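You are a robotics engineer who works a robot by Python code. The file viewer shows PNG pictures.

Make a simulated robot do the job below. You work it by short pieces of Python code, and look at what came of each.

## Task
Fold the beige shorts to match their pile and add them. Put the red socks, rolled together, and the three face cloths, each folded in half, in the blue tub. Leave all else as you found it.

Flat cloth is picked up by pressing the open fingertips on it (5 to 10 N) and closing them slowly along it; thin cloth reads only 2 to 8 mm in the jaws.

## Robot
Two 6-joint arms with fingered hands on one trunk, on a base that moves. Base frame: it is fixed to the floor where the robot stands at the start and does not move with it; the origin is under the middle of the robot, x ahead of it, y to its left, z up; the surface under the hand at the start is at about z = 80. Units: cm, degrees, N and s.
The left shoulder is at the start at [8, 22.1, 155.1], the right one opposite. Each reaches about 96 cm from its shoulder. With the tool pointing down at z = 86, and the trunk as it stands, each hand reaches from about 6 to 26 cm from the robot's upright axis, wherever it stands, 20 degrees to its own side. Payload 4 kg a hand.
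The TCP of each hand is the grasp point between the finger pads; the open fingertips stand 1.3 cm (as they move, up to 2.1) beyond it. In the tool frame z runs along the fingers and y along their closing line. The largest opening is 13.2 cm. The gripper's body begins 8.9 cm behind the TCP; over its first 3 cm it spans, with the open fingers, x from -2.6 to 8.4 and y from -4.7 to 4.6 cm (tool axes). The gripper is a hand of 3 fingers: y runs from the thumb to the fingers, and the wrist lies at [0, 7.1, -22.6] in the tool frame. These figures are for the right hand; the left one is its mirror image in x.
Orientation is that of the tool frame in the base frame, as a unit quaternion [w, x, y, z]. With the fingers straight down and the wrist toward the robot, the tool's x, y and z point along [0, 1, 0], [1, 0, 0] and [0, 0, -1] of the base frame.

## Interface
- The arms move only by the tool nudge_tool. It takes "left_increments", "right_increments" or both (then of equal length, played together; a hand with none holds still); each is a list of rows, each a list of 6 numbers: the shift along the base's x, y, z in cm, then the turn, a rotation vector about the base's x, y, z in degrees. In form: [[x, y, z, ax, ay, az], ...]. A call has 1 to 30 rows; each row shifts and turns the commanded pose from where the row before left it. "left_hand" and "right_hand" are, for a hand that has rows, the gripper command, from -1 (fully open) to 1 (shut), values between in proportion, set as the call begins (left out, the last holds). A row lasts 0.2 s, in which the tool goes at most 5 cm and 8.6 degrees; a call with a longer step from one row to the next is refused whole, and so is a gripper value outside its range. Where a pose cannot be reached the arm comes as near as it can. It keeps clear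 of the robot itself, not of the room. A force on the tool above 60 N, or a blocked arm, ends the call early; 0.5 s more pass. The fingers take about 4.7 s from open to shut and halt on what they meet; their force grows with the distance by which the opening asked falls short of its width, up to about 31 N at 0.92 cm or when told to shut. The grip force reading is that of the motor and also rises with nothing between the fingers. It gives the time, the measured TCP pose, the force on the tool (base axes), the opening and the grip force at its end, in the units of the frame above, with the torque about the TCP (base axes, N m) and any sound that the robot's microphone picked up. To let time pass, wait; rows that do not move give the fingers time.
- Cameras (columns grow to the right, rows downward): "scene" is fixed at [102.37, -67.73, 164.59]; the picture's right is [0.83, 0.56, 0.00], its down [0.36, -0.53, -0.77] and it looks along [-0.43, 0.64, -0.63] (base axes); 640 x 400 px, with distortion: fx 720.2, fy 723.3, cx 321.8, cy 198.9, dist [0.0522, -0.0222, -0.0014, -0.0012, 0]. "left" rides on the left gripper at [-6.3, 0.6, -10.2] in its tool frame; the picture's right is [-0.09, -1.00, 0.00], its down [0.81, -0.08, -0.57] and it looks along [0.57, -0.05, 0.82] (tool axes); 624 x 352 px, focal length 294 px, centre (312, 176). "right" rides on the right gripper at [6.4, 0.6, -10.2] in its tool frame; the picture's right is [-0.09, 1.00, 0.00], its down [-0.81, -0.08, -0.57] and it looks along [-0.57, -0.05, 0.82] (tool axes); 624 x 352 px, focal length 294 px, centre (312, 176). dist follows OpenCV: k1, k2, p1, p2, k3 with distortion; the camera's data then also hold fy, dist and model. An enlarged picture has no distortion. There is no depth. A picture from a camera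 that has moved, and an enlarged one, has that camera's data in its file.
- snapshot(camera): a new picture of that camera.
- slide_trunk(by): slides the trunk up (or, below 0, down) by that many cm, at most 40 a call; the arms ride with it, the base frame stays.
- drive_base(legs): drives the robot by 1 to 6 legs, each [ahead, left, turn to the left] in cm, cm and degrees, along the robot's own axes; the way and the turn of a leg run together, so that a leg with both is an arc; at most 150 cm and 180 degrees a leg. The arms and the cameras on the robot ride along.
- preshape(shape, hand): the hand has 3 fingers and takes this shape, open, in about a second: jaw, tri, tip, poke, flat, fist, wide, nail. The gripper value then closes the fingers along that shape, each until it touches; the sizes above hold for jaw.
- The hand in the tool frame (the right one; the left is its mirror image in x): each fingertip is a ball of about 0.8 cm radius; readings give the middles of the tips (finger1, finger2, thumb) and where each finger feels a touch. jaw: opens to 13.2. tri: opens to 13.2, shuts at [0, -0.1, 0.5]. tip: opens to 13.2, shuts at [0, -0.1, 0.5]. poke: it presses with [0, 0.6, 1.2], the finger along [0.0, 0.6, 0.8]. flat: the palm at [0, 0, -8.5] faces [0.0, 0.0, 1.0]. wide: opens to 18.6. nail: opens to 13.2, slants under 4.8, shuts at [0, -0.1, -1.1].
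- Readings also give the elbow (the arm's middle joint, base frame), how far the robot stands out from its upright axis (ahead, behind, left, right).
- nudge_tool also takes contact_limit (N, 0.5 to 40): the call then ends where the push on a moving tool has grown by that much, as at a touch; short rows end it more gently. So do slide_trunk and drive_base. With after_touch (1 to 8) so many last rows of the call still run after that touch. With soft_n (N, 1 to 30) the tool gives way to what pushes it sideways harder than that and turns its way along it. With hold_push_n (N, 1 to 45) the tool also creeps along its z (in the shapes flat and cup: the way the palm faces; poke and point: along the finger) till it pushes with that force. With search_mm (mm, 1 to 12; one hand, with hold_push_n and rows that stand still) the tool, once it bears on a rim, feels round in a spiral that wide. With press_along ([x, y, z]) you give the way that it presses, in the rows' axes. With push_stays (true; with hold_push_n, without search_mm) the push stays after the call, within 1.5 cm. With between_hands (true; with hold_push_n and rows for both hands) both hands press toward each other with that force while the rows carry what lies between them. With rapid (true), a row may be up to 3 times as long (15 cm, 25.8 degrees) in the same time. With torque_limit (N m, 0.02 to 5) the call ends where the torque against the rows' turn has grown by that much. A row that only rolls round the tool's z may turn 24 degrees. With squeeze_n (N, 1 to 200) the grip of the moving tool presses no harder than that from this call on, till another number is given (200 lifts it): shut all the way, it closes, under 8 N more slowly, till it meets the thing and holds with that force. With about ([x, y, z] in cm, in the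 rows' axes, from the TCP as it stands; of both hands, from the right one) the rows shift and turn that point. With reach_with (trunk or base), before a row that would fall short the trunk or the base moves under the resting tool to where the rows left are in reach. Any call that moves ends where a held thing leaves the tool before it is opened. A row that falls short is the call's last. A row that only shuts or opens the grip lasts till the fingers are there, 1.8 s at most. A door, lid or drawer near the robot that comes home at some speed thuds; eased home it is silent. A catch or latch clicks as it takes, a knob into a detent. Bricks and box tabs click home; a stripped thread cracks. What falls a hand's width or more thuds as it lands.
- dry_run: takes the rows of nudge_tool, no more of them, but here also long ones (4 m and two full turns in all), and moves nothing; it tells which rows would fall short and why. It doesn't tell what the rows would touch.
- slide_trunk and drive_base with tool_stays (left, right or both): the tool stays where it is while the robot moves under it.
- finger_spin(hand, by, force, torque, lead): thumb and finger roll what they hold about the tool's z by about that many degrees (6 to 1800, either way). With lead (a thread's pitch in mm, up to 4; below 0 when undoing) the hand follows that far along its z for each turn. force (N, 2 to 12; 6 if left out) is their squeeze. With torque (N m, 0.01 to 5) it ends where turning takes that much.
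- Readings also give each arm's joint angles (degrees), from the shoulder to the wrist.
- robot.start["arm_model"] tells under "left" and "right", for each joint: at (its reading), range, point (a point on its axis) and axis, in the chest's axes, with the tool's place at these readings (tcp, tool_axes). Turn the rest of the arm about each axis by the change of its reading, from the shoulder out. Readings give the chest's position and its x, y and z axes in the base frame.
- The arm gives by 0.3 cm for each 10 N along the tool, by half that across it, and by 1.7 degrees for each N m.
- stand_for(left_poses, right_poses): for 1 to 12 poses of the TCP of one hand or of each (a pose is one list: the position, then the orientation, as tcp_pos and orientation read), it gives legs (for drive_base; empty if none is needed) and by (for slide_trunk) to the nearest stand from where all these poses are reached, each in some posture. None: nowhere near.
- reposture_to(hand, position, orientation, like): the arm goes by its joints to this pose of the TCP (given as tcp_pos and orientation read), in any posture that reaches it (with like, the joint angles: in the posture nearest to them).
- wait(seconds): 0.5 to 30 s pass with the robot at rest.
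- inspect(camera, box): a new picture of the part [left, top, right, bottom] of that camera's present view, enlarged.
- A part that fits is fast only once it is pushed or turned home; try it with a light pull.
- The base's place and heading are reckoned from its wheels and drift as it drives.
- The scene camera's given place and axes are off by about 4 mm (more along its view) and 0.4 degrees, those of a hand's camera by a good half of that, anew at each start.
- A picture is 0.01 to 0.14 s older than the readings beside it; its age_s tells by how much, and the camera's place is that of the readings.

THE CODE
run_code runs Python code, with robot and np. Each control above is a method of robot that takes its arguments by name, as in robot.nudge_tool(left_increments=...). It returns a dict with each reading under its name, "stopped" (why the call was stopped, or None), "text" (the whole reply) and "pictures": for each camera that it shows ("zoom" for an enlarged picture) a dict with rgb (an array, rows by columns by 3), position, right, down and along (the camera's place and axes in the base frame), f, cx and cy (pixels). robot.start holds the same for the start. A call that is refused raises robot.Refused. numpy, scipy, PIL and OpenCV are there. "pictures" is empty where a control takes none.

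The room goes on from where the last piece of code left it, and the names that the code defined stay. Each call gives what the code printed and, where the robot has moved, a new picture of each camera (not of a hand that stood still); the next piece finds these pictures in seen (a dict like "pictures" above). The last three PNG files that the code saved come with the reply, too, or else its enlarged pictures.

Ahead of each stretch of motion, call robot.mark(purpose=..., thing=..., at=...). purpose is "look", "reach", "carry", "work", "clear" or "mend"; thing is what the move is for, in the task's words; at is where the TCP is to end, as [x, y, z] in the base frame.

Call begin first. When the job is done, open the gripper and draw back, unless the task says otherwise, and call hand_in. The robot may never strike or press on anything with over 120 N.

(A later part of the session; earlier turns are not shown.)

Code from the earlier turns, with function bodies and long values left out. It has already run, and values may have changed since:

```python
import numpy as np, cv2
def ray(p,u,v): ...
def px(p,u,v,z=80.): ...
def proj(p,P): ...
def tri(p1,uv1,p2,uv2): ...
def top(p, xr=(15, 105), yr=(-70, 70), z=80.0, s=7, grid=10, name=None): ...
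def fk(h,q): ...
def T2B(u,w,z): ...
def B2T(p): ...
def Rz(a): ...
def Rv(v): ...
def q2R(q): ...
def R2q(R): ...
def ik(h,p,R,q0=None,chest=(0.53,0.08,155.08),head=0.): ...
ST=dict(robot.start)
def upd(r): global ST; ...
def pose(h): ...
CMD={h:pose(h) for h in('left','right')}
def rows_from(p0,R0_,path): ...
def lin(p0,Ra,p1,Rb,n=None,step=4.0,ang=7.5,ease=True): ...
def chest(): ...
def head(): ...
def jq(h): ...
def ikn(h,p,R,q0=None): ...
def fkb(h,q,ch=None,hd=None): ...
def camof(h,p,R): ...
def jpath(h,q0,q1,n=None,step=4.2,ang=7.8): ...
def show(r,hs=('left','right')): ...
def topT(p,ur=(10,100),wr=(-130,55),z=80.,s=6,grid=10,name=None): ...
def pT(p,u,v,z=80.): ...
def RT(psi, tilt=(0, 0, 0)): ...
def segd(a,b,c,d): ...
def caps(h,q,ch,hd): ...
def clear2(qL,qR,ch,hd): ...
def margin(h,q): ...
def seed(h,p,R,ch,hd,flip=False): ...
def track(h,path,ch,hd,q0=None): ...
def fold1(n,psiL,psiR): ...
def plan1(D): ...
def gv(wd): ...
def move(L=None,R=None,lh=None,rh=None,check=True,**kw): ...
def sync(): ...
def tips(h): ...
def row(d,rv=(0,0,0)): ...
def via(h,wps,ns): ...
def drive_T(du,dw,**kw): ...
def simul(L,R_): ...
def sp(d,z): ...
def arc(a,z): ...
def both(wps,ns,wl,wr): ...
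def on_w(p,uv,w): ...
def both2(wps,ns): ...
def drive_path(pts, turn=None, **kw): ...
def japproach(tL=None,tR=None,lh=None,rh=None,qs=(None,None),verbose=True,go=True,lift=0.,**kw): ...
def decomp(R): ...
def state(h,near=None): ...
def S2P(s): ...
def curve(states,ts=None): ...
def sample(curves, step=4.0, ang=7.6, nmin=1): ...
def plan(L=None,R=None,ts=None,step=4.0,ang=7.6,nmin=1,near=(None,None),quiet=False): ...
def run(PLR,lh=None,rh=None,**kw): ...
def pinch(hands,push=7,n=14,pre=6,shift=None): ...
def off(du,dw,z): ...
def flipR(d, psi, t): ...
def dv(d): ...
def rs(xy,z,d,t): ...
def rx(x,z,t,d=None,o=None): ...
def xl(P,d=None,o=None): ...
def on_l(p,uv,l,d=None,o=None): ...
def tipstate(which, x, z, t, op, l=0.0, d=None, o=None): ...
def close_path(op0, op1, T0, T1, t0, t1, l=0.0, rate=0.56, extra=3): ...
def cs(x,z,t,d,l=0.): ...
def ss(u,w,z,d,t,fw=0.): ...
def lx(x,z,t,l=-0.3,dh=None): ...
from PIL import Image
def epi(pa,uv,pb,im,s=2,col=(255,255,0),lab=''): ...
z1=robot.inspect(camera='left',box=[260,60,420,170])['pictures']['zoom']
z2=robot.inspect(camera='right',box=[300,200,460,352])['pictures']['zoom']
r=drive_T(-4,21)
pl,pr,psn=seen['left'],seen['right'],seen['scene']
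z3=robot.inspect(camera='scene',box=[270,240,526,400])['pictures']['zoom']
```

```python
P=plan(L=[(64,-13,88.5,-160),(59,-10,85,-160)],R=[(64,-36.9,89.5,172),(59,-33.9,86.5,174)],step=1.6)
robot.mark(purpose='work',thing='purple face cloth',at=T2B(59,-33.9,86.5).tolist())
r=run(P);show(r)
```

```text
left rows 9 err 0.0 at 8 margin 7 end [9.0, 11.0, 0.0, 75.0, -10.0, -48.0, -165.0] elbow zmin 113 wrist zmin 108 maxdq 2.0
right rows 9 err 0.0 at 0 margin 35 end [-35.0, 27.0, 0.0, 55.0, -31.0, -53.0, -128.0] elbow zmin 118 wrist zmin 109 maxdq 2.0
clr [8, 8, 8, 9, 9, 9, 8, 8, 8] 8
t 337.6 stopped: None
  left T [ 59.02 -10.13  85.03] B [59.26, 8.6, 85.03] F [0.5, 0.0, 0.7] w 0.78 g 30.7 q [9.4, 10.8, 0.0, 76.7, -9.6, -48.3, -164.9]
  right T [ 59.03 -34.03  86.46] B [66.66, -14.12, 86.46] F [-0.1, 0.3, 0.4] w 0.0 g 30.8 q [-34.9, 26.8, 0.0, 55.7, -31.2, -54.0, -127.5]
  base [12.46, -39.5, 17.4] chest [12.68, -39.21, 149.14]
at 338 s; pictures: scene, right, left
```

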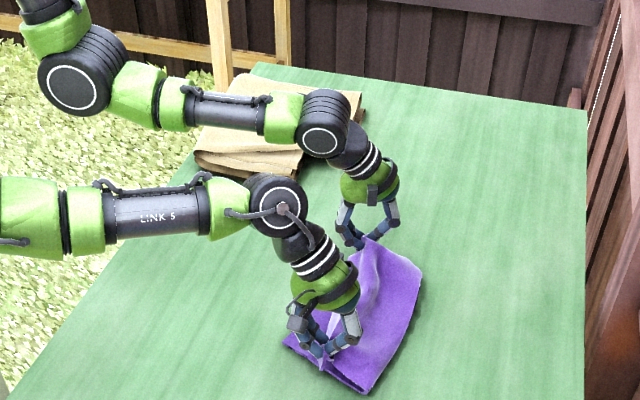

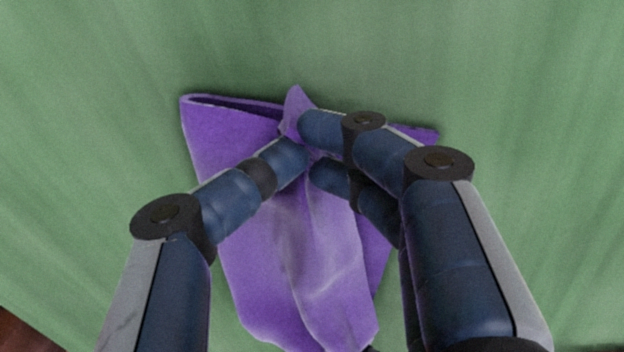

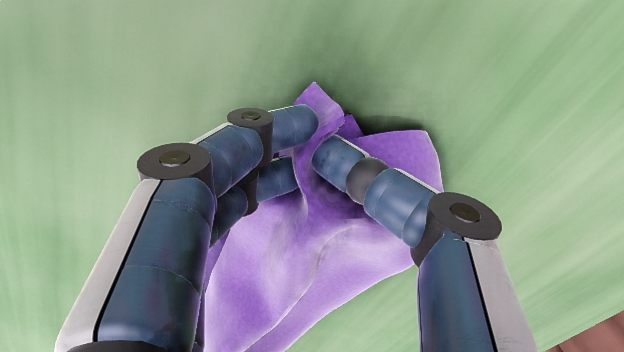

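```python
pl,pr,psn=seen['left'],seen['right'],seen['scene']
print('C',pT(pr,439,131,80.4),pT(psn,283,342,80.4))
print('fold R',pT(pr,181,97,80.8),pT(psn,368,394,80.8),'fold L',pT(pl,427,131,81),pT(psn,422,273,81))
print('tri foldR',B2T(tri(pr,(181,98),psn,(368,393))[0]),'foldL',B2T(tri(pl,(427,131),psn,(421,272))[0]))
z3=robot.inspect(camera='scene',box=[230,225,510,400])['pictures']['zoom']
Image.fromarray(z3['rgb']).resize((1280,800),Image.LANCZOS).save('a.png')
Image.fromarray(pl['rgb']).resize((1248,704),Image.LANCZOS).save('b.png')
Image.fromarray(pr['rgb']).resize((1248,704),Image.LANCZOS).save('c.png')
```

```text
C [ 51.9 -30.9  80.4] [ 51.7 -31.1  80.4]
fold R [ 66.1 -36.1  80.8] [ 66.  -36.8  80.8] fold L [64.9 -8.1 81. ] [ 69.1 -11.9  81. ]
tri foldR [ 66.03549315 -36.22355404  80.64626003] foldL [67.93567094 -8.80841088 77.40854024]
at 338 s; pictures: a.png, b.png, c.png
```

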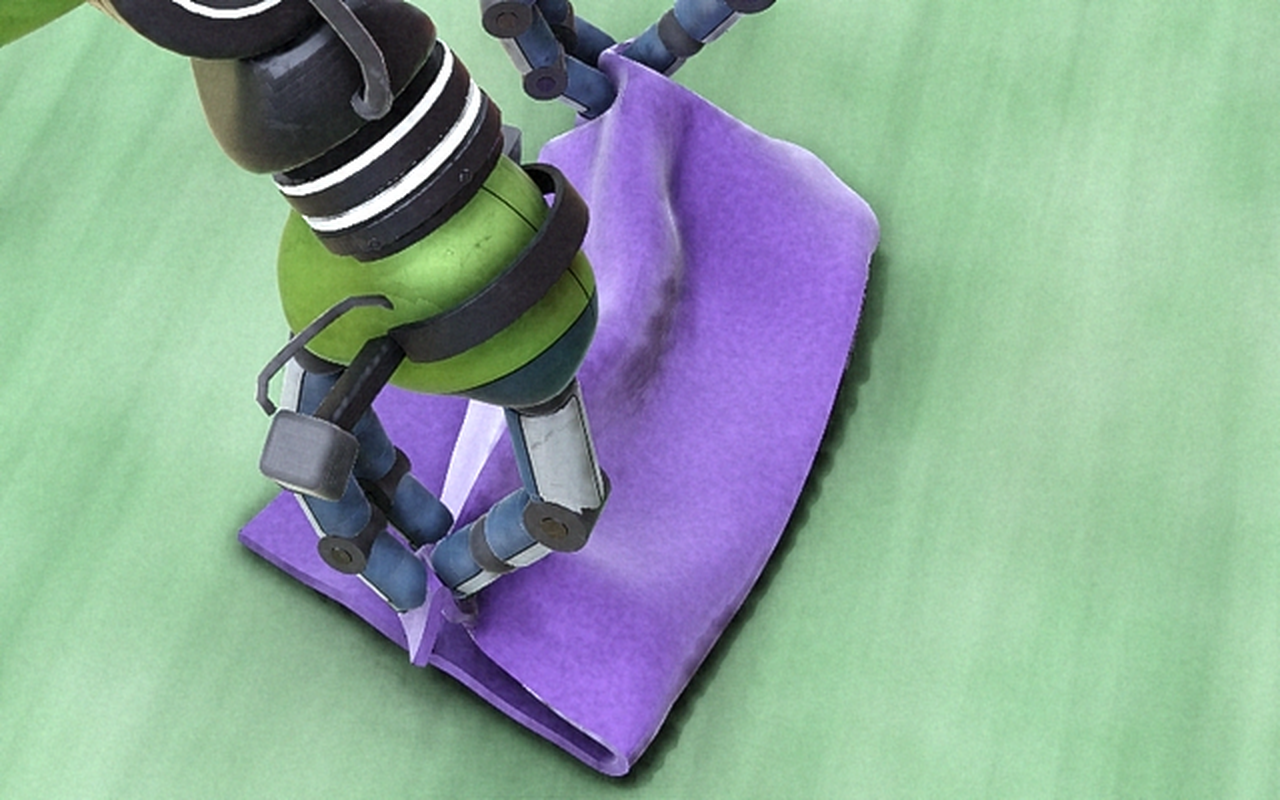

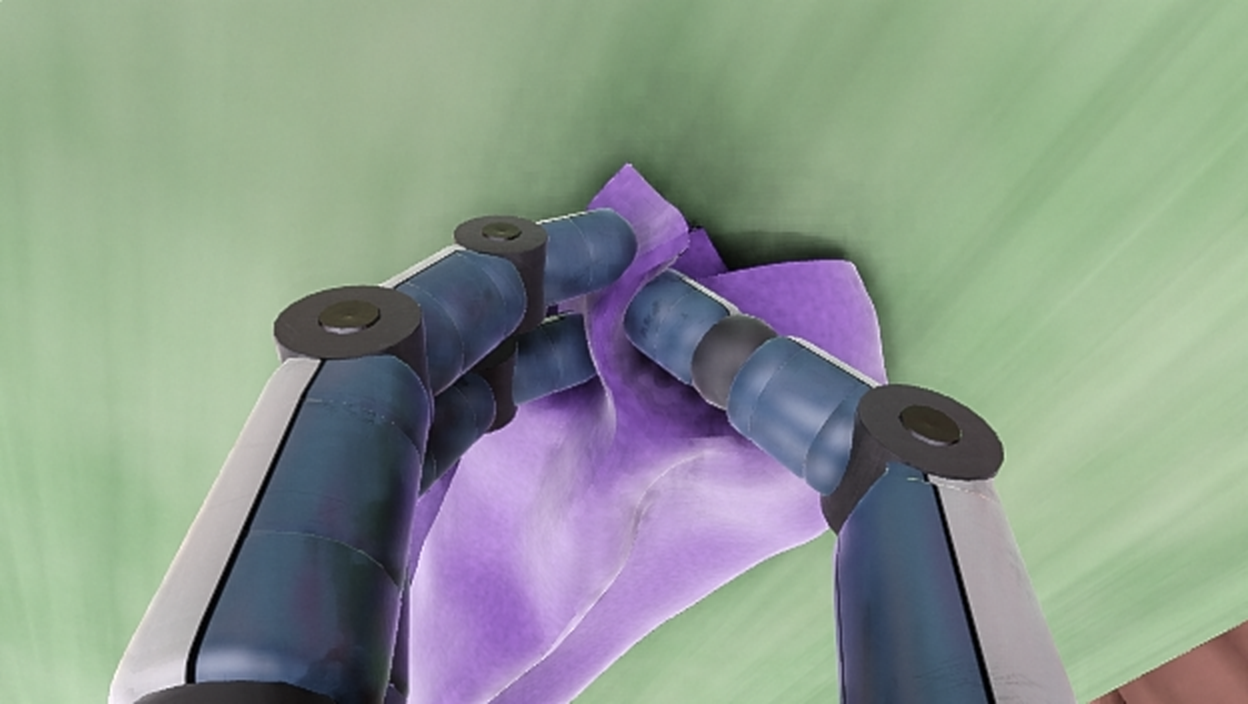

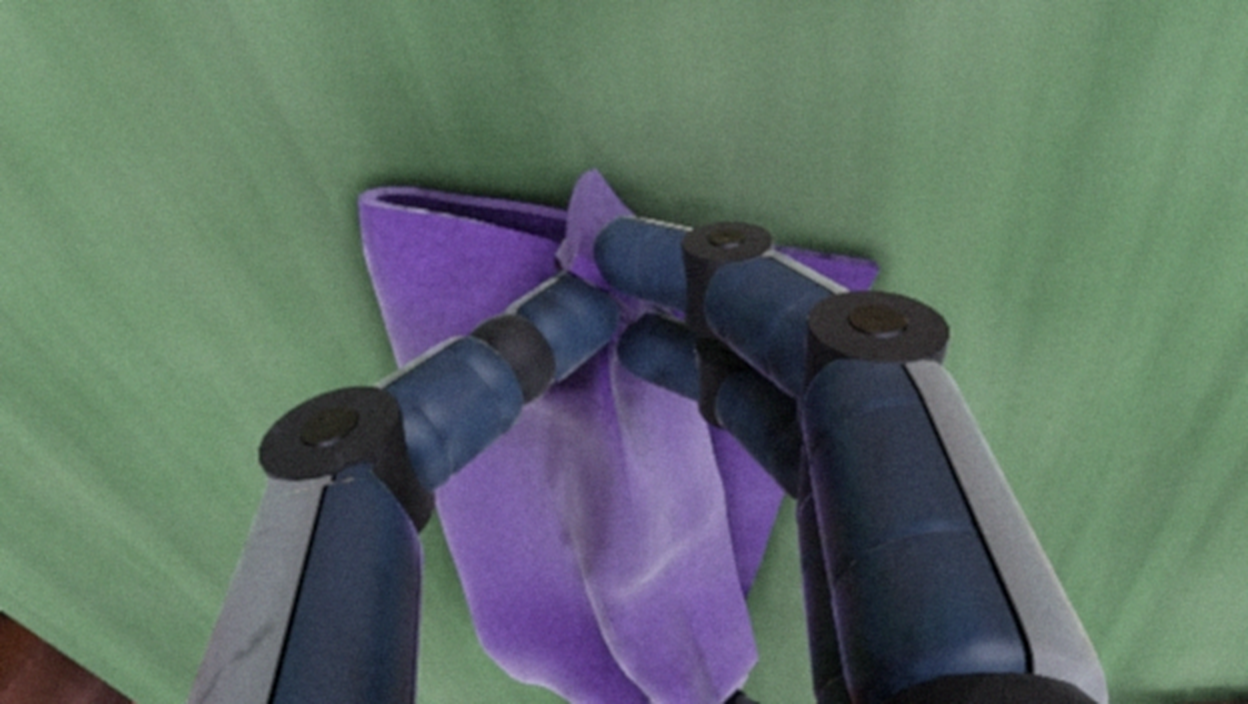

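```python
P=plan(L=[(60.5,-8.0,83.0,-160)],R=[(53.6,-30.8,82.8,168)],step=1.2)
robot.mark(purpose='work',thing='purple face cloth',at=T2B(53.6,-30.8,82.8).tolist())
r=run(P);show(r)
robot.mark(purpose='clear',thing='purple face cloth',at=T2B(53.6,-30.8,90).tolist())
r=move([CMD['left']]*5,[CMD['right']]*5,lh=gv(3.6),rh=gv(3.6))
P=plan(L=[(59.5,-8.0,90.0,-160)],R=[(52.6,-30.8,89,168)],step=1.5,quiet=True)
r=run(P);show(r)
```

```text
left rows 7 err 0.0 at 6 margin 5 end [12.0, 15.0, 0.0, 67.0, -9.0, -43.0, -167.0] elbow zmin 113 wrist zmin 106 maxdq 3.0
right rows 7 err 0.0 at 3 margin 47 end [-42.0, 26.0, 0.0, 50.0, -38.0, -56.0, -111.0] elbow zmin 117 wrist zmin 105 maxdq 2.0
clr [8, 8, 7, 7, 6, 6, 6] 6
t 340.0 stopped: None
  left T [60.54 -7.98 82.99] B [60.04, 11.12, 82.99] F [0.5, -0.2, -0.2] w 0.78 g 31.3 q [11.7, 14.8, 0.0, 67.9, -8.3, -43.2, -167.1]
  right T [ 53.61 -30.76  82.92] B [60.49, -12.69, 82.92] F [-0.1, 0.4, 1.2] w 0.0 g 31.1 q [-41.8, 25.3, 0.0, 51.9, -37.8, -56.9, -111.5]
  base [12.46, -39.5, 17.4] chest [12.66, -39.2, 149.14]
t 343.3 stopped: None
  left T [59.54 -8.03 89.96] B [59.11, 10.76, 89.96] F [-0.5, 0.0, -1.1] w 3.6 g 0.1 q [11.8, 11.6, 0.0, 83.9, -6.8, -55.9, -169.5]
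  right T [ 52.55 -30.83  88.95] B [59.5, -13.08, 88.95] F [-0.3, 0.0, -0.4] w 3.75 g 0.1 q [-42.4, 20.6, 0.0, 69.5, -34.0, -67.3, -119.2]
  base [12.46, -39.5, 17.4] chest [12.65, -39.2, 149.14]
at 343 s; pictures: scene, right, left
```

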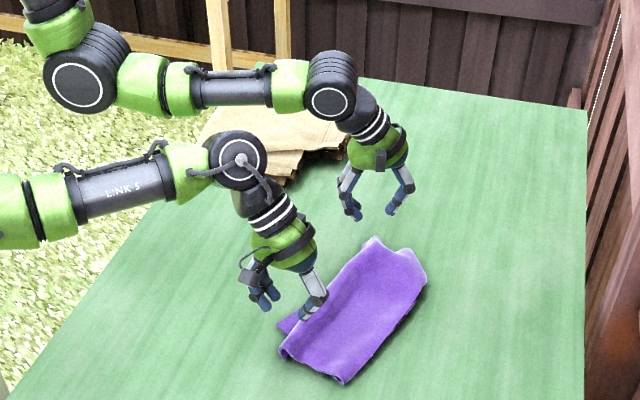

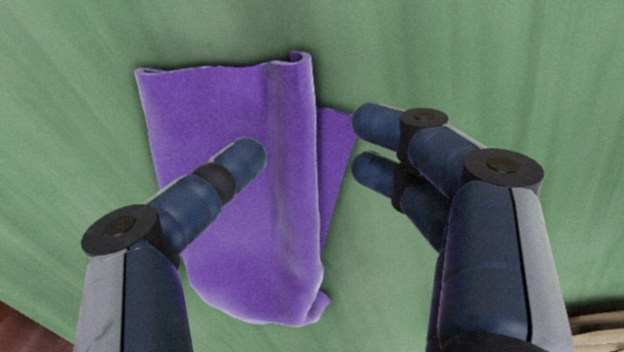

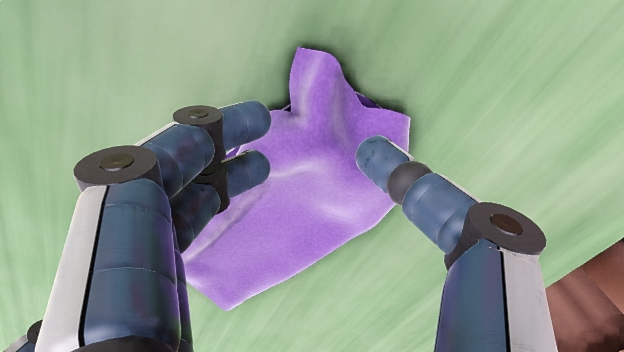

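```python
pl,pr,psn=seen['left'],seen['right'],seen['scene']
z3=robot.inspect(camera='scene',box=[230,225,510,400])['pictures']['zoom']
zl=robot.inspect(camera='left',box=[170,30,450,188])['pictures']['zoom']
zr=robot.inspect(camera='right',box=[120,30,400,188])['pictures']['zoom']
zr2=robot.inspect(camera='right',box=[150,200,400,340])['pictures']['zoom']
Image.fromarray(z3['rgb']).resize((1280,800),Image.LANCZOS).save('a.png')
Image.fromarray(np.vstack([np.hstack([zl['rgb'],zr['rgb']]),np.hstack([zr2['rgb'],zr2['rgb']*0])])).save('b.png')
ims=[topT(p,(42,77),(-42,2),80.8,s=11,grid=5) for p in (pl,pr,z3)]
Image.fromarray(np.hstack(ims)).save('c.png')
```

```text
at 343 s; pictures: a.png, b.png, c.png
```

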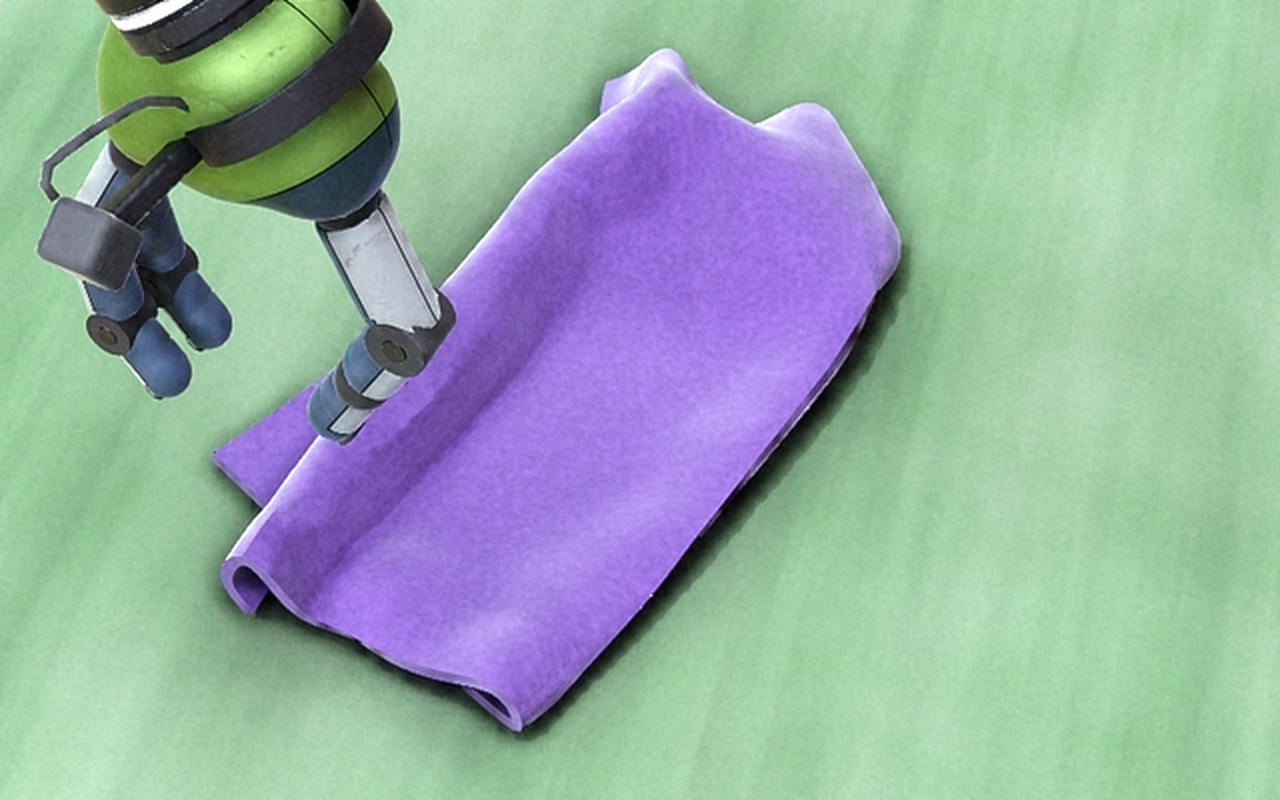

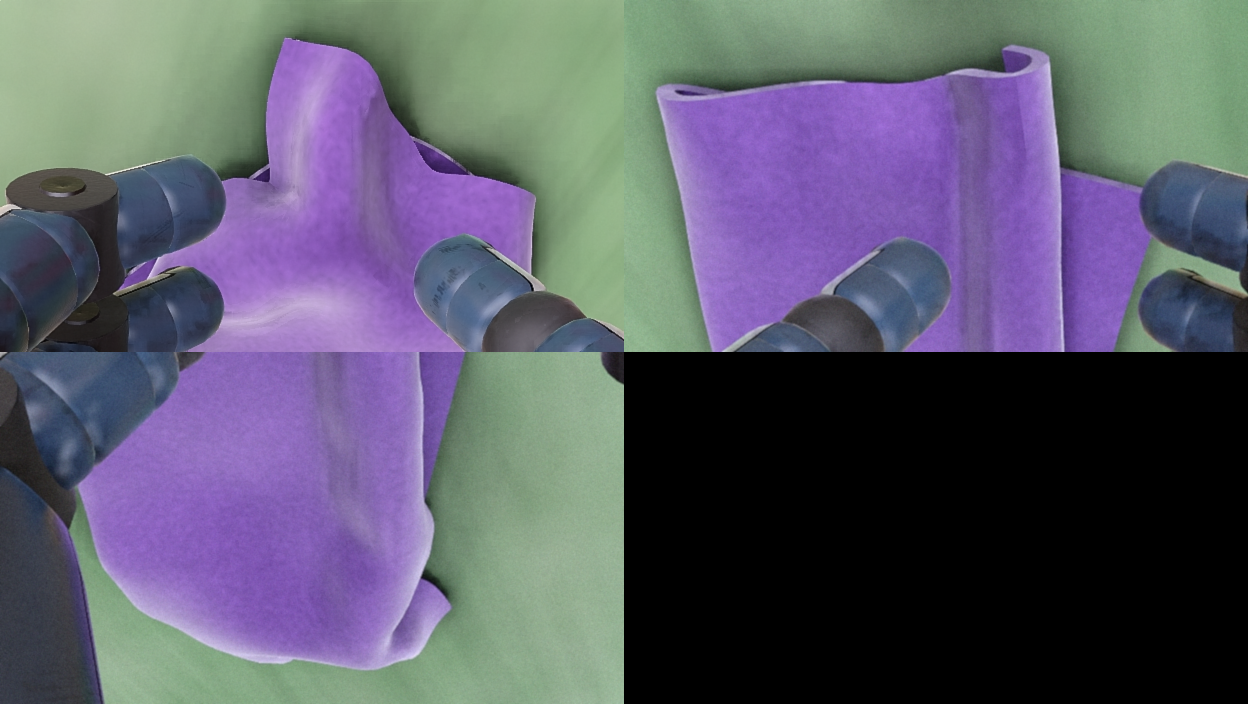

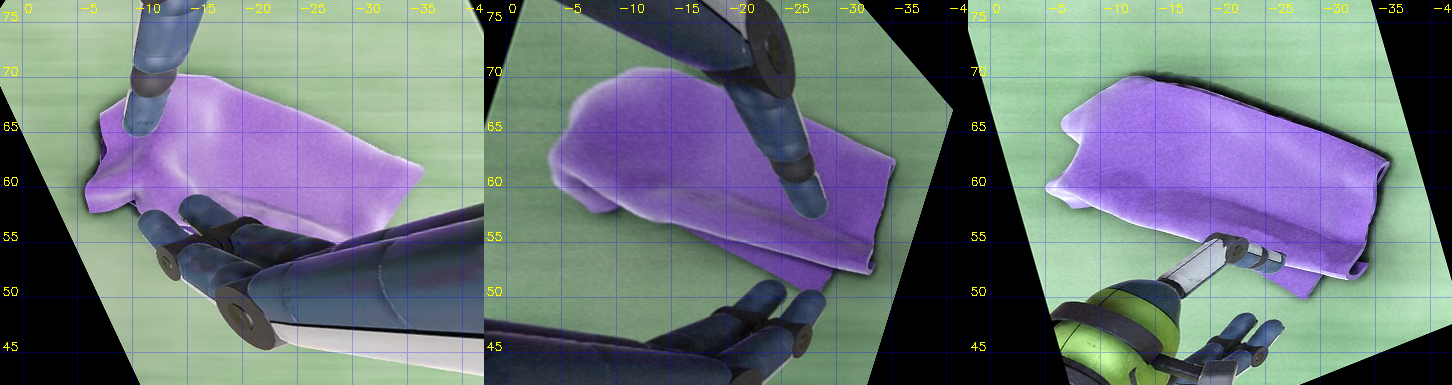

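```python
def TT(p1,a,p2,b):
    P,e=tri(p1,a,p2,b); return B2T(P).round(1),round(e,2)
s=lambda x,y:(x/2,y/2)
print(z3['rgb'].shape)
print('Lc',TT(zl,(287,38),z3,s(607,82)),TT(zl,(287,38),zr2,(451,607-352)))
print('Lc arch top edge',TT(zl,(362,57),z3,s(667,48)))
print('fold tip',TT(zl,(533,192),z3,s(812,104)))
print('R',TT(zr,(1004-624,48),z3,s(248,612)),'arch top',TT(zr,(1030-624,75),z3,s(240,560)))
print('C',pT(z3,*s(213,455),80.5))
print('arc',[pT(zl,*uv,81).tolist() for uv in [(415,137),(470,175),(268,165),(250,180),(270,185),(225,180)]])
z=robot.inspect(camera='left',box=[260,35,400,130])['pictures']['zoom']
Image.fromarray(z['rgb']).resize((1248,704),Image.LANCZOS).save('a.png')
z=robot.inspect(camera='scene',box=[345,228,425,278])['pictures']['zoom']
Image.fromarray(z['rgb']).save('b.png')
```

```text
(397, 640, 3)
Lc (array([57.9, -6.3, 79.7]), np.float64(0.13)) (array([57.9, -6.3, 79.9]), np.float64(0.22))
Lc arch top edge (array([59.9, -5.6, 81.3]), np.float64(0.23))
fold tip (array([66. , -6.9, 81.4]), np.float64(0.54))
R (array([ 53. , -33.5,  79.8]), np.float64(0.64)) arch top (array([ 52.4, -32.9,  81.4]), np.float64(0.39))
C [ 49.8 -28.4  80.5]
arc [[62.3, -7.0, 81.0], [64.4, -7.3, 81.0], [58.7, -9.6, 81.0], [58.4, -10.3, 81.0], [59.0, -10.2, 81.0], [57.7, -10.7, 81.0]]
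at 343 s; pictures: a.png, b.png
```

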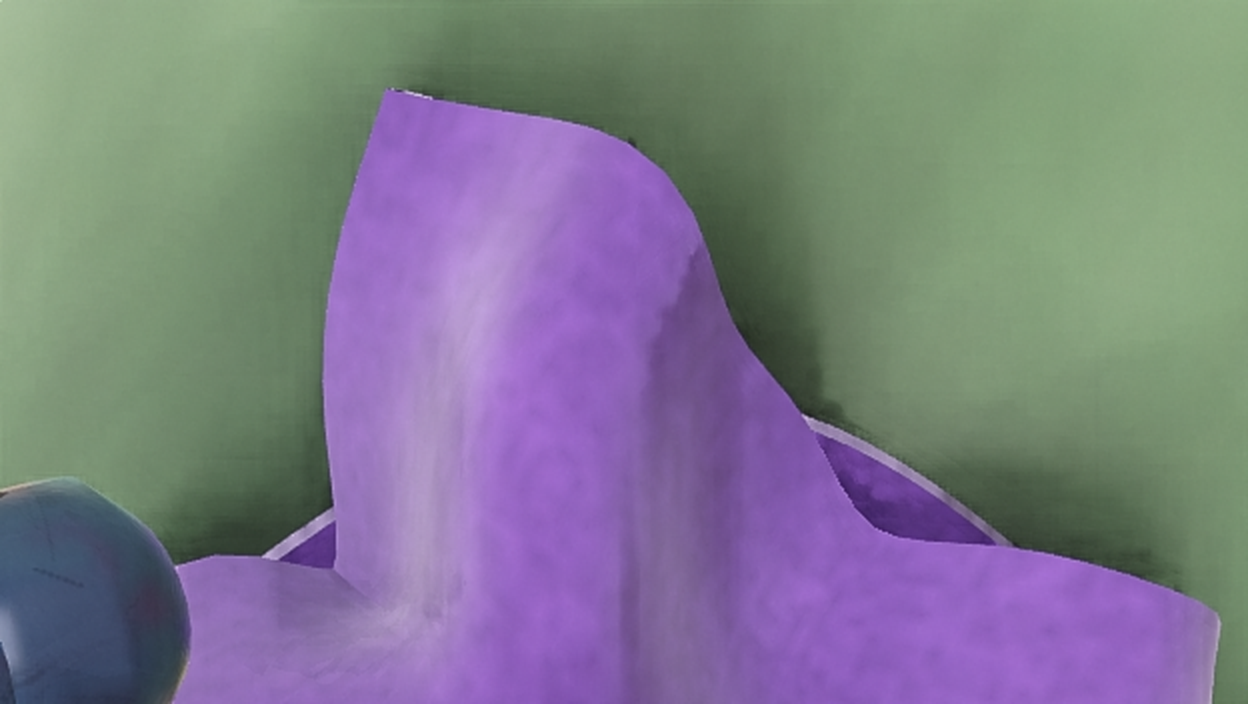

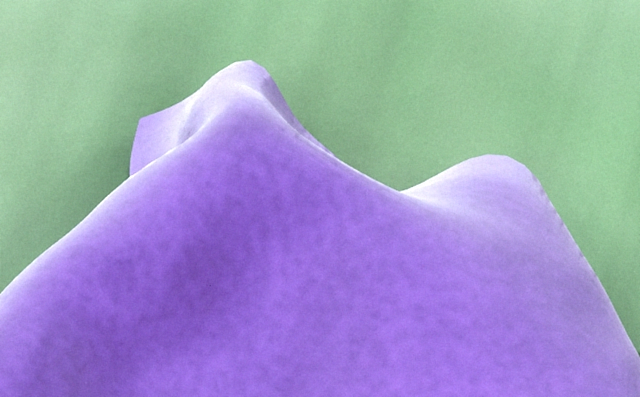

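```python
robot.mark(purpose='mend',thing='purple face cloth',at=T2B(53.4,-32.2,82).tolist())
P=plan(L=[(59.5,-7.2,85.5,-158),(59.5,-7.1,82.6,-158)],R=[(53.3,-32.1,85.2,166),(53.4,-32.2,82.6,165)],step=1.5)
r=run(P,lh=gv(2.7),rh=gv(3.0));show(r)
```

```text
left rows 5 err 0.0 at 4 margin 4 end [13.0, 14.0, 0.0, 67.0, -10.0, -43.0, -165.0] elbow zmin 113 wrist zmin 105 maxdq 4.0
right rows 5 err 0.0 at 4 margin 50 end [-41.0, 24.0, 0.0, 52.0, -38.0, -58.0, -109.0] elbow zmin 116 wrist zmin 105 maxdq 4.0
clr [6, 7, 7, 7, 7] 7
t 344.8 stopped: None
  left T [59.48 -7.06 82.58] B [58.75, 11.67, 82.58] F [0.3, -0.3, 0.5] w 2.83 g 0.0 q [12.5, 13.6, 0.0, 68.9, -10.1, -43.4, -164.7]
  right T [ 53.4  -32.23  82.63] B [60.75, -14.15, 82.63] F [0.2, 0.0, 0.1] w 3.0 g 0.0 q [-40.9, 23.7, 0.0, 54.0, -38.2, -58.6, -110.0]
  base [12.46, -39.5, 17.4] chest [12.69, -39.16, 149.14]
at 345 s; pictures: scene, right, left
```

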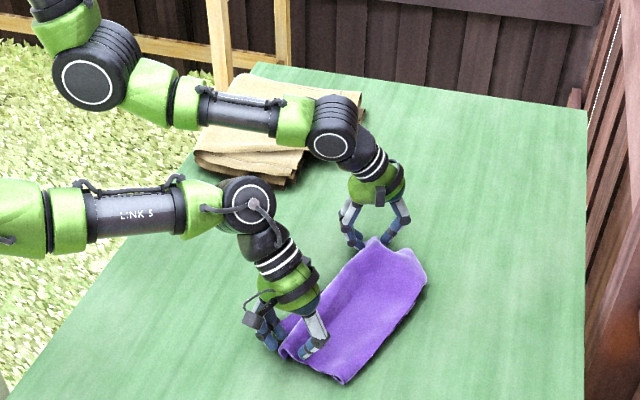

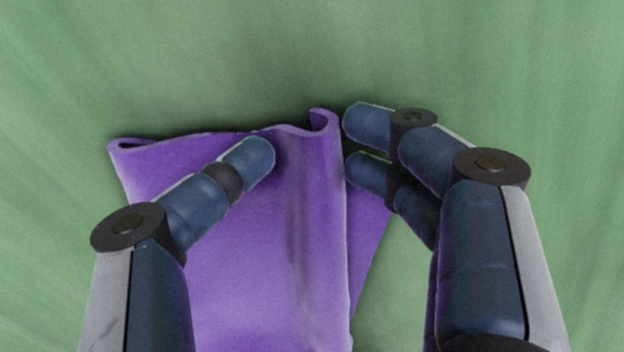

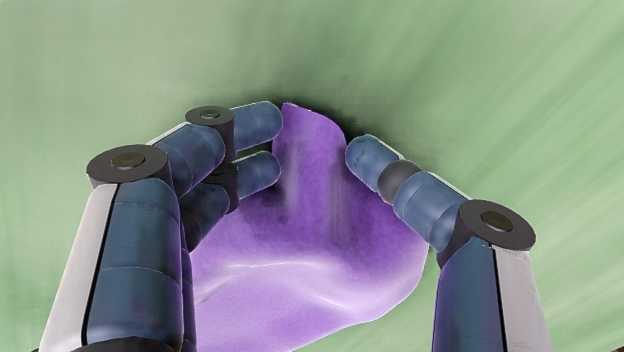

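```python
print([B2T(t).round(2).tolist() for t in tips('left')],[B2T(t).round(2).tolist() for t in tips('right')])
zl_=min(t[2] for t in tips('left'))-pose('left')[0][2]; zr_=min(t[2] for t in tips('right'))-pose('right')[0][2]
print(zl_,zr_)
zL=80.05+0.8-zl_+0.0; zR=80.05+0.8-zr_+0.45
P=plan(L=[(59.5,-7.2,zL,-158)],R=[(53.4,-32.2,zR,165)],step=0.5,quiet=True)
r=run(P);show(r)
P=plan(L=[(59.5,-7.2,zL-0.25,-158)],R=[(53.4,-32.2,zR-0.15,165)],nmin=8,quiet=True)
r=run(P,lh=1,rh=1);show(r)
```

```text
[[57.05, -6.75, 82.07], [57.98, -9.02, 81.98], [61.62, -6.17, 82.17]] [[50.91, -32.79, 82.14], [51.42, -30.51, 82.07], [55.68, -32.73, 82.21]]
-0.6009122135458114 -0.55630844521923
t 345.9 stopped: None
  left T [59.49 -7.19 81.53] B [58.8, 11.55, 81.53] F [0.3, 0.6, 2.0] w 2.83 g 0.0 q [12.5, 13.9, 0.0, 66.5, -10.2, -40.9, -164.6]
  right T [ 53.41 -32.23  81.86] B [60.76, -14.15, 81.86] F [-0.3, 0.1, 0.9] w 3.0 g 0.0 q [-41.0, 24.1, 0.0, 51.9, -39.3, -57.0, -108.3]
  base [12.46, -39.5, 17.4] chest [12.62, -39.22, 149.15]
t 349.4 stopped: None
  left T [59.53 -7.18 81.58] B [58.83, 11.57, 81.58] F [-0.2, -0.8, 8.2] w 0.42 g 30.9 q [12.7, 14.1, 0.0, 66.2, -9.3, -40.8, -165.2]
  right T [ 53.41 -32.19  81.85] B [60.74, -14.11, 81.85] F [0.0, 0.6, 4.3] w 0.0 g 30.8 q [-41.0, 24.6, 0.0, 51.0, -39.2, -56.8, -108.3]
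  base [12.46, -39.5, 17.4] chest [12.51, -39.31, 149.15]
at 349 s; pictures: scene, right, left
```

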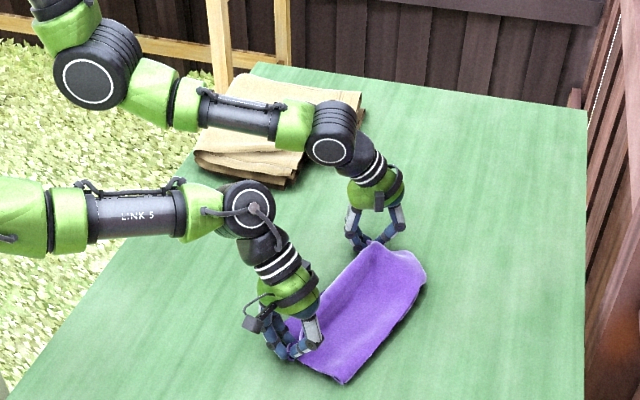

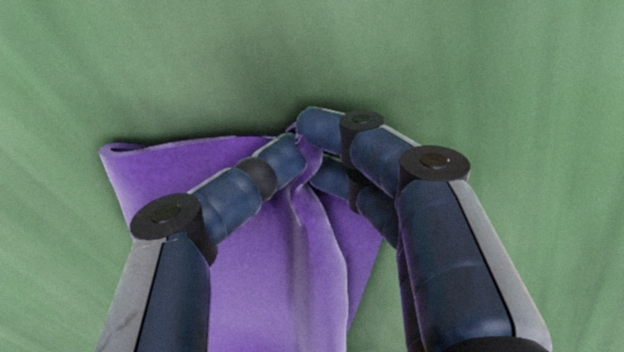

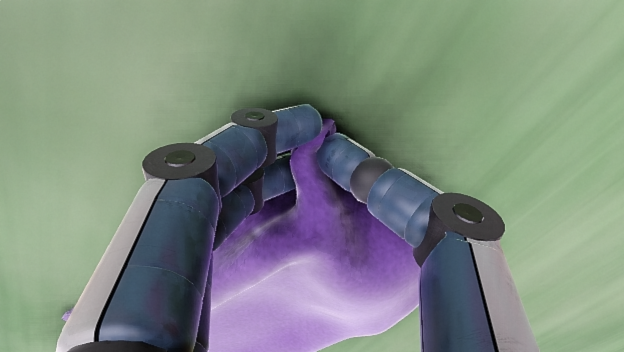

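```python
robot.mark(purpose='mend',thing='purple face cloth',at=T2B(53,-39,110).tolist())
P=plan(L=[(59.5,-8,87,-158),(57,-11,98,-156),(54,-14,110,-156)],R=[(54,-33.1,87,166),(54,-36.5,98,170),(54,-39.8,110,172)],step=2.5)
r=run(P);show(r)
```

```text
left rows 12 err 0.0 at 11 margin 7 end [4.0, 12.0, 0.0, 118.0, -13.0, -92.0, -165.0] elbow zmin 113 wrist zmin 107 maxdq 5.0
right rows 12 err 0.0 at 1 margin 22 end [-32.0, 21.0, 0.0, 105.0, -24.0, -93.0, -149.0] elbow zmin 115 wrist zmin 107 maxdq 7.0
clr [7, 7, 8, 8, 8, 9, 9, 9, 9, 10, 10, 10] 10
t 352.5 stopped: None
  left T [ 54.   -14.05 109.59] B [55.7, 3.33, 109.59] F [0.7, 0.4, -0.7] w 0.42 g 31.1 q [4.1, 11.4, 0.0, 118.9, -13.0, -92.5, -164.6]
  right T [ 53.99 -39.78 109.84] B [63.64, -21.15, 109.84] F [0.0, -0.2, -0.6] w 0.0 g 30.7 q [-32.6, 20.5, 0.0, 105.8, -24.5, -93.3, -148.2]
  base [12.46, -39.5, 17.4] chest [12.67, -39.25, 149.14]
at 353 s; pictures: scene, right, left
```

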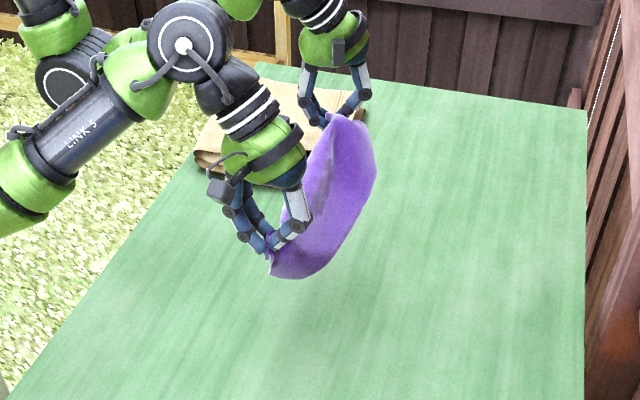

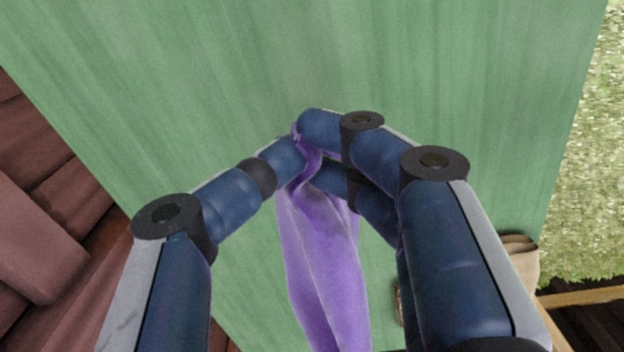

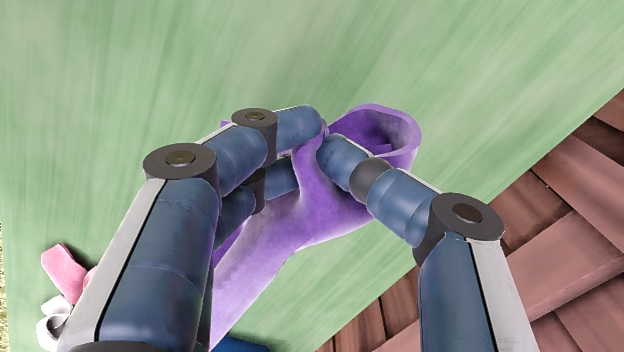

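```python
pl,pr,psn=seen['left'],seen['right'],seen['scene']
z3=robot.inspect(camera='scene',box=[170,95,480,290])['pictures']['zoom']
zl=robot.inspect(camera='left',box=[200,85,440,220])['pictures']['zoom']
zl2=robot.inspect(camera='left',box=[180,180,440,352])['pictures']['zoom']
Image.fromarray(z3['rgb']).resize((1280,800),Image.LANCZOS).save('a.png')
Image.fromarray(zl['rgb']).resize((1248,704),Image.LANCZOS).save('b.png')
Image.fromarray(zl2['rgb']).resize((1248,704),Image.LANCZOS).save('c.png')
```

```text
at 353 s; pictures: a.png, b.png, c.png
```

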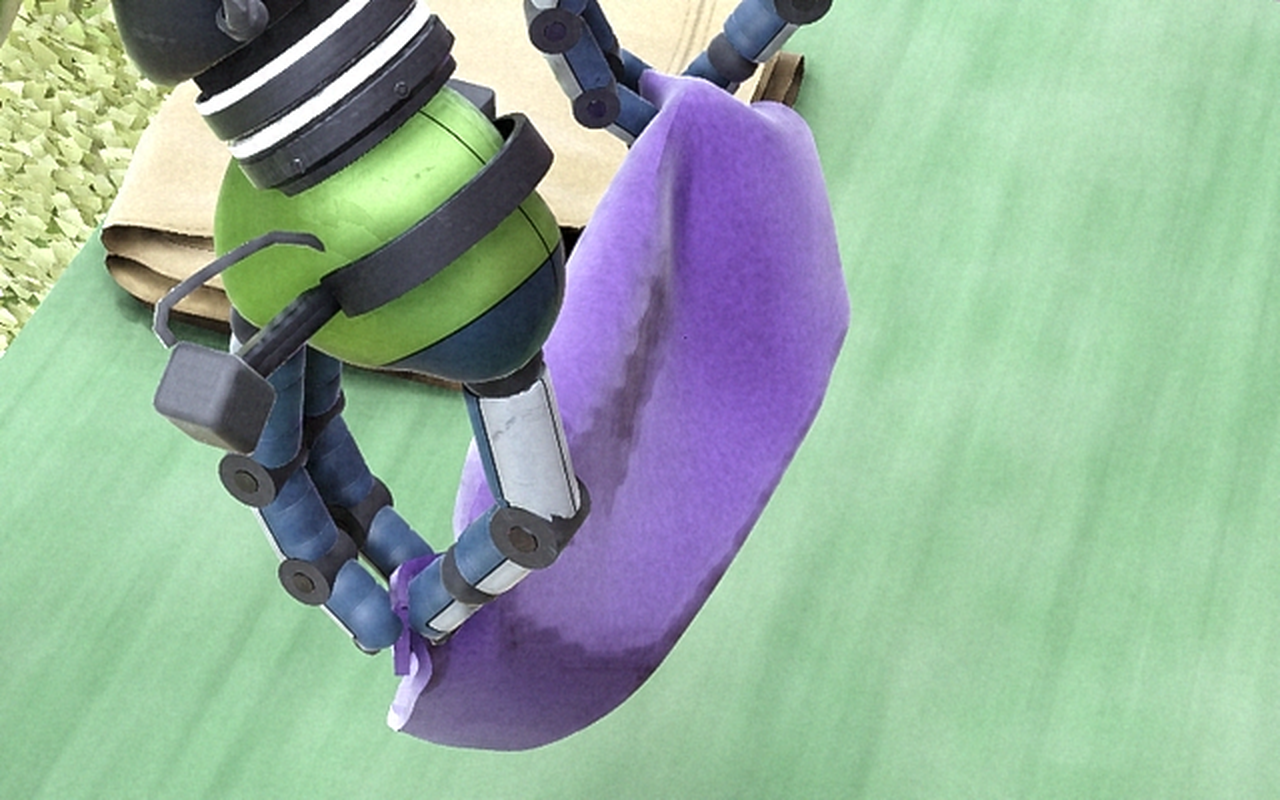

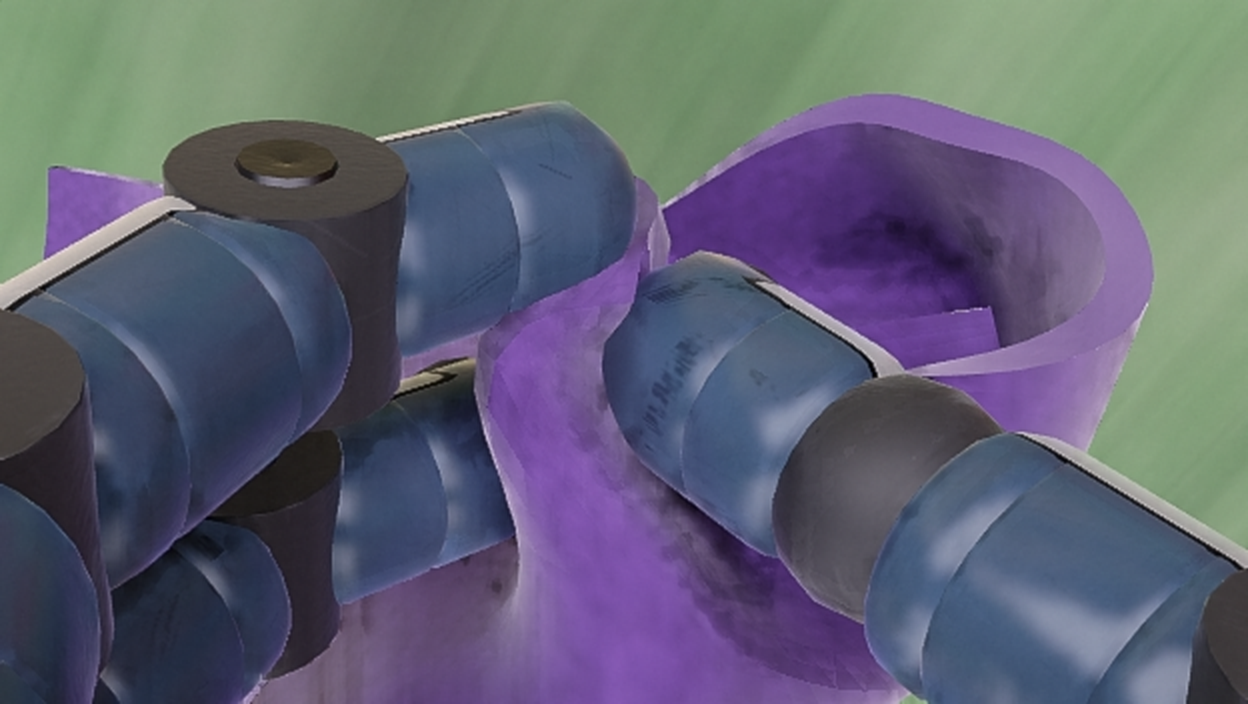

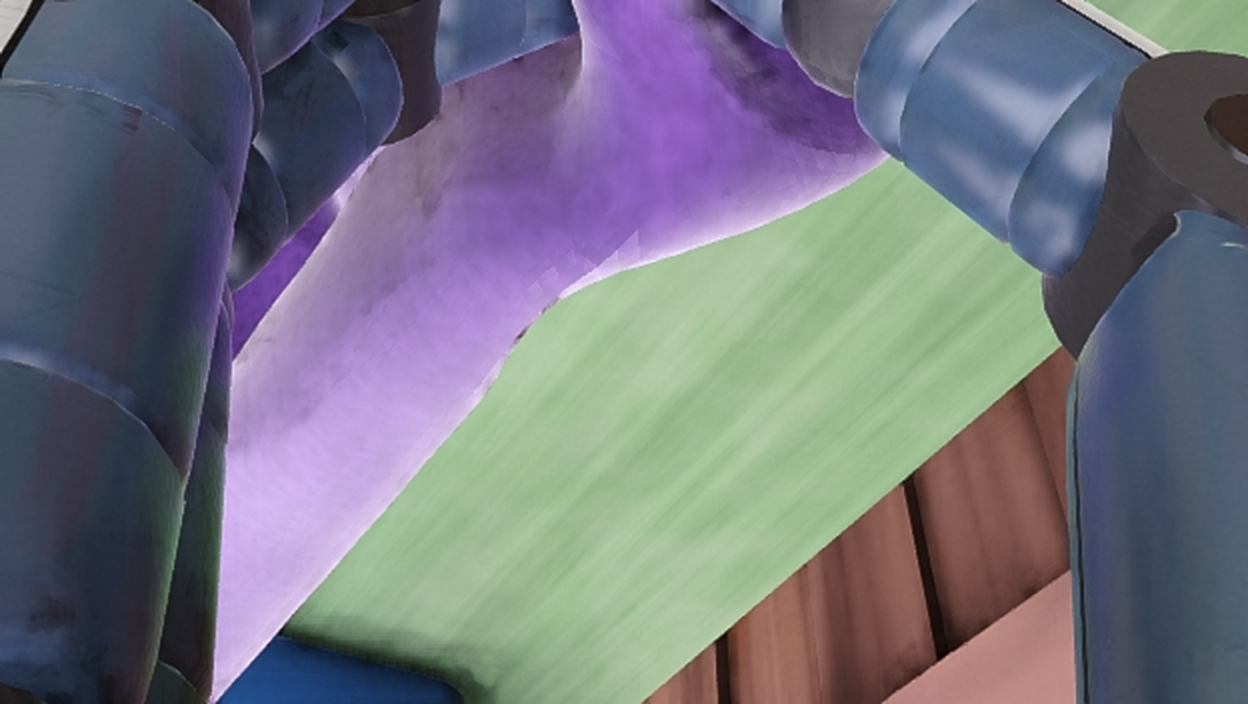

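```python
for z in (100,97,94,91,88): 
    p=pT(zl,25,84,z); print(z,p,np.linalg.norm(p-np.array([54,-14,109.2])).round(1),np.linalg.norm(p-np.array([54,-39.8,109.4])).round(1),proj(pr,T2B(*p)).round(0))
for z in (106,104,102,100,98): print('C2',pT(zl,495,154,z))
P=plan(L=[(46,-14,104,-158),(49,-14.5,96,-158),(57,-15,88,-160)],R=[(46,-39.8,104,172),(53,-39.8,94,170),(64,-39.2,83.2,166)],step=2.5)
```

```text
100 [ 48.6 -19.7 100. ] 12.1 22.8 [409. 258.]
97 [ 48.2 -21.4  97. ] 15.4 22.9 [404. 225.]
94 [ 47.9 -23.1  94. ] 18.7 23.5 [399. 195.]
91 [ 47.5 -24.8  91. ] 22.1 24.6 [396. 168.]
88 [ 47.2 -26.5  88. ] 25.5 26.1 [391. 143.]
C2 [ 58.2 -13.  106. ]
C2 [ 59.2 -13.7 104. ]
C2 [ 60.3 -14.4 102. ]
C2 [ 61.3 -15.  100. ]
C2 [ 62.3 -15.7  98. ]
left rows 16 err 0.0 at 15 margin 6 end [3.0, 7.0, 0.0, 86.0, -14.0, -55.0, -159.0] elbow zmin 112 wrist zmin 111 maxdq 5.0
right rows 16 err 0.0 at 4 margin 21 end [-28.0, 38.0, 0.0, 31.0, -38.0, -43.0, -116.0] elbow zmin 112 wrist zmin 106 maxdq 16.0
clr [10, 10, 10, 10, 10, 10, 10, 10, 10, 10, 10, 10, 10, 10, 10, 9] 9
at 353 s; pictures: none, as the robot has not moved
```

```python
robot.mark(purpose='mend',thing='purple face cloth',at=T2B(67,-39.2,83.2).tolist())
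P=plan(L=[(46,-14,104,-158),(47,-14.5,96,-158),(54,-15,88,-160)],R=[(46,-39.8,104,172),(51,-39.8,94,170),(60.5,-39.2,83.5,166)],step=2.5)
r=run(P)
r=drive_T(6.5,0);show(r)
```

```text
left rows 15 err 0.0 at 14 margin 6 end [3.0, 2.0, 0.0, 92.0, -13.0, -56.0, -159.0] elbow zmin 112 wrist zmin 111 maxdq 5.0
right rows 15 err 0.0 at 4 margin 21 end [-30.0, 28.0, 0.0, 48.0, -35.0, -50.0, -120.0] elbow zmin 112 wrist zmin 106 maxdq 10.0
clr [10, 10, 10, 10, 10, 10, 10, 10, 10, 10, 10, 10, 10, 9, 9] 9
t 358.4 stopped: None
  left T [ 60.17 -14.96  88.13] B [61.85, 4.37, 88.13] F [0.7, 0.3, -0.5] w 0.42 g 30.8 q [3.5, 1.5, 0.0, 93.1, -13.1, -56.3, -159.3]
  right T [ 66.74 -39.15  83.56] B [75.57, -16.61, 83.56] F [-0.8, -0.1, -0.3] w 0.0 g 31.3 q [-30.0, 26.9, 0.0, 50.4, -34.2, -51.2, -121.1]
  base [18.48, -37.43, 17.1] chest [18.55, -37.36, 149.14]
at 358 s; pictures: scene, right, left
```

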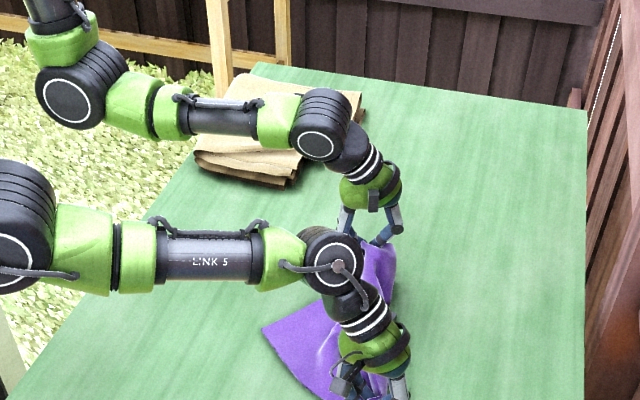

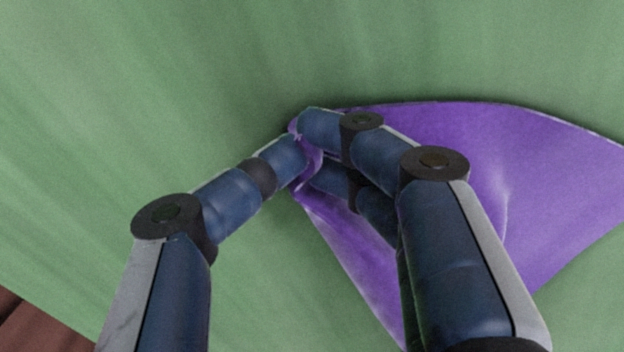

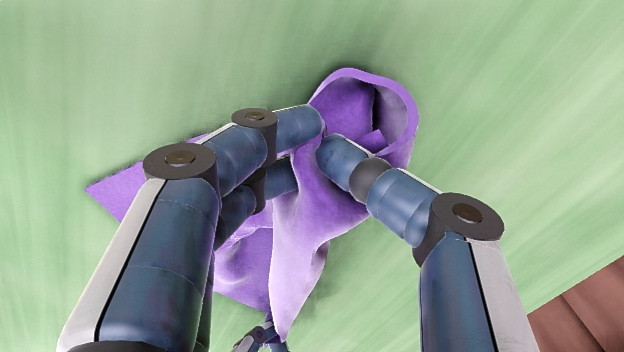

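```python
pl,pr,psn=seen['left'],seen['right'],seen['scene']
Cc=pT(psn,260,328,80.5);print(Cc,pT(pl,85,189,80.5))
robot.mark(purpose='mend',thing='purple face cloth',at=T2B(Cc[0]+2.5,Cc[1]-0.5,88).tolist())
r=move(None,[CMD['right']]*4,rh=gv(3.6))
P=plan(R=[(67,-39.5,88,166),(60,-37,92,166),(Cc[0]+3.2,Cc[1]-1,88,166)],step=3)
r=run(P);show(r)
```

```text
[ 47.6 -29.6  80.5] [ 47.7 -29.   80.5]
right rows 9 err 0.0 at 1 margin 41 end [-49.0, 12.0, 0.0, 79.0, -36.0, -74.0, -113.0] elbow zmin 113 wrist zmin 109 maxdq 8.0
clr [10, 9, 8, 7, 6, 4, 3, 1, -1] -1
t 362.5 stopped: None
  left T [ 60.31 -14.93  88.01] B [61.97, 4.44, 88.01] F [0.5, -0.3, 0.1] w 0.42 g 30.6 q [3.5, 1.6, 0.0, 92.9, -13.1, -56.2, -159.3]
  right T [ 50.78 -30.59  88.01] B [57.75, -13.4, 88.01] F [-0.1, -0.9, 0.5] w 3.67 g 0.0 q [-49.6, 11.9, 0.0, 80.2, -36.3, -74.6, -112.8]
  base [18.49, -37.42, 17.1] chest [18.7, -37.28, 149.14]
at 362 s; pictures: scene, right
```

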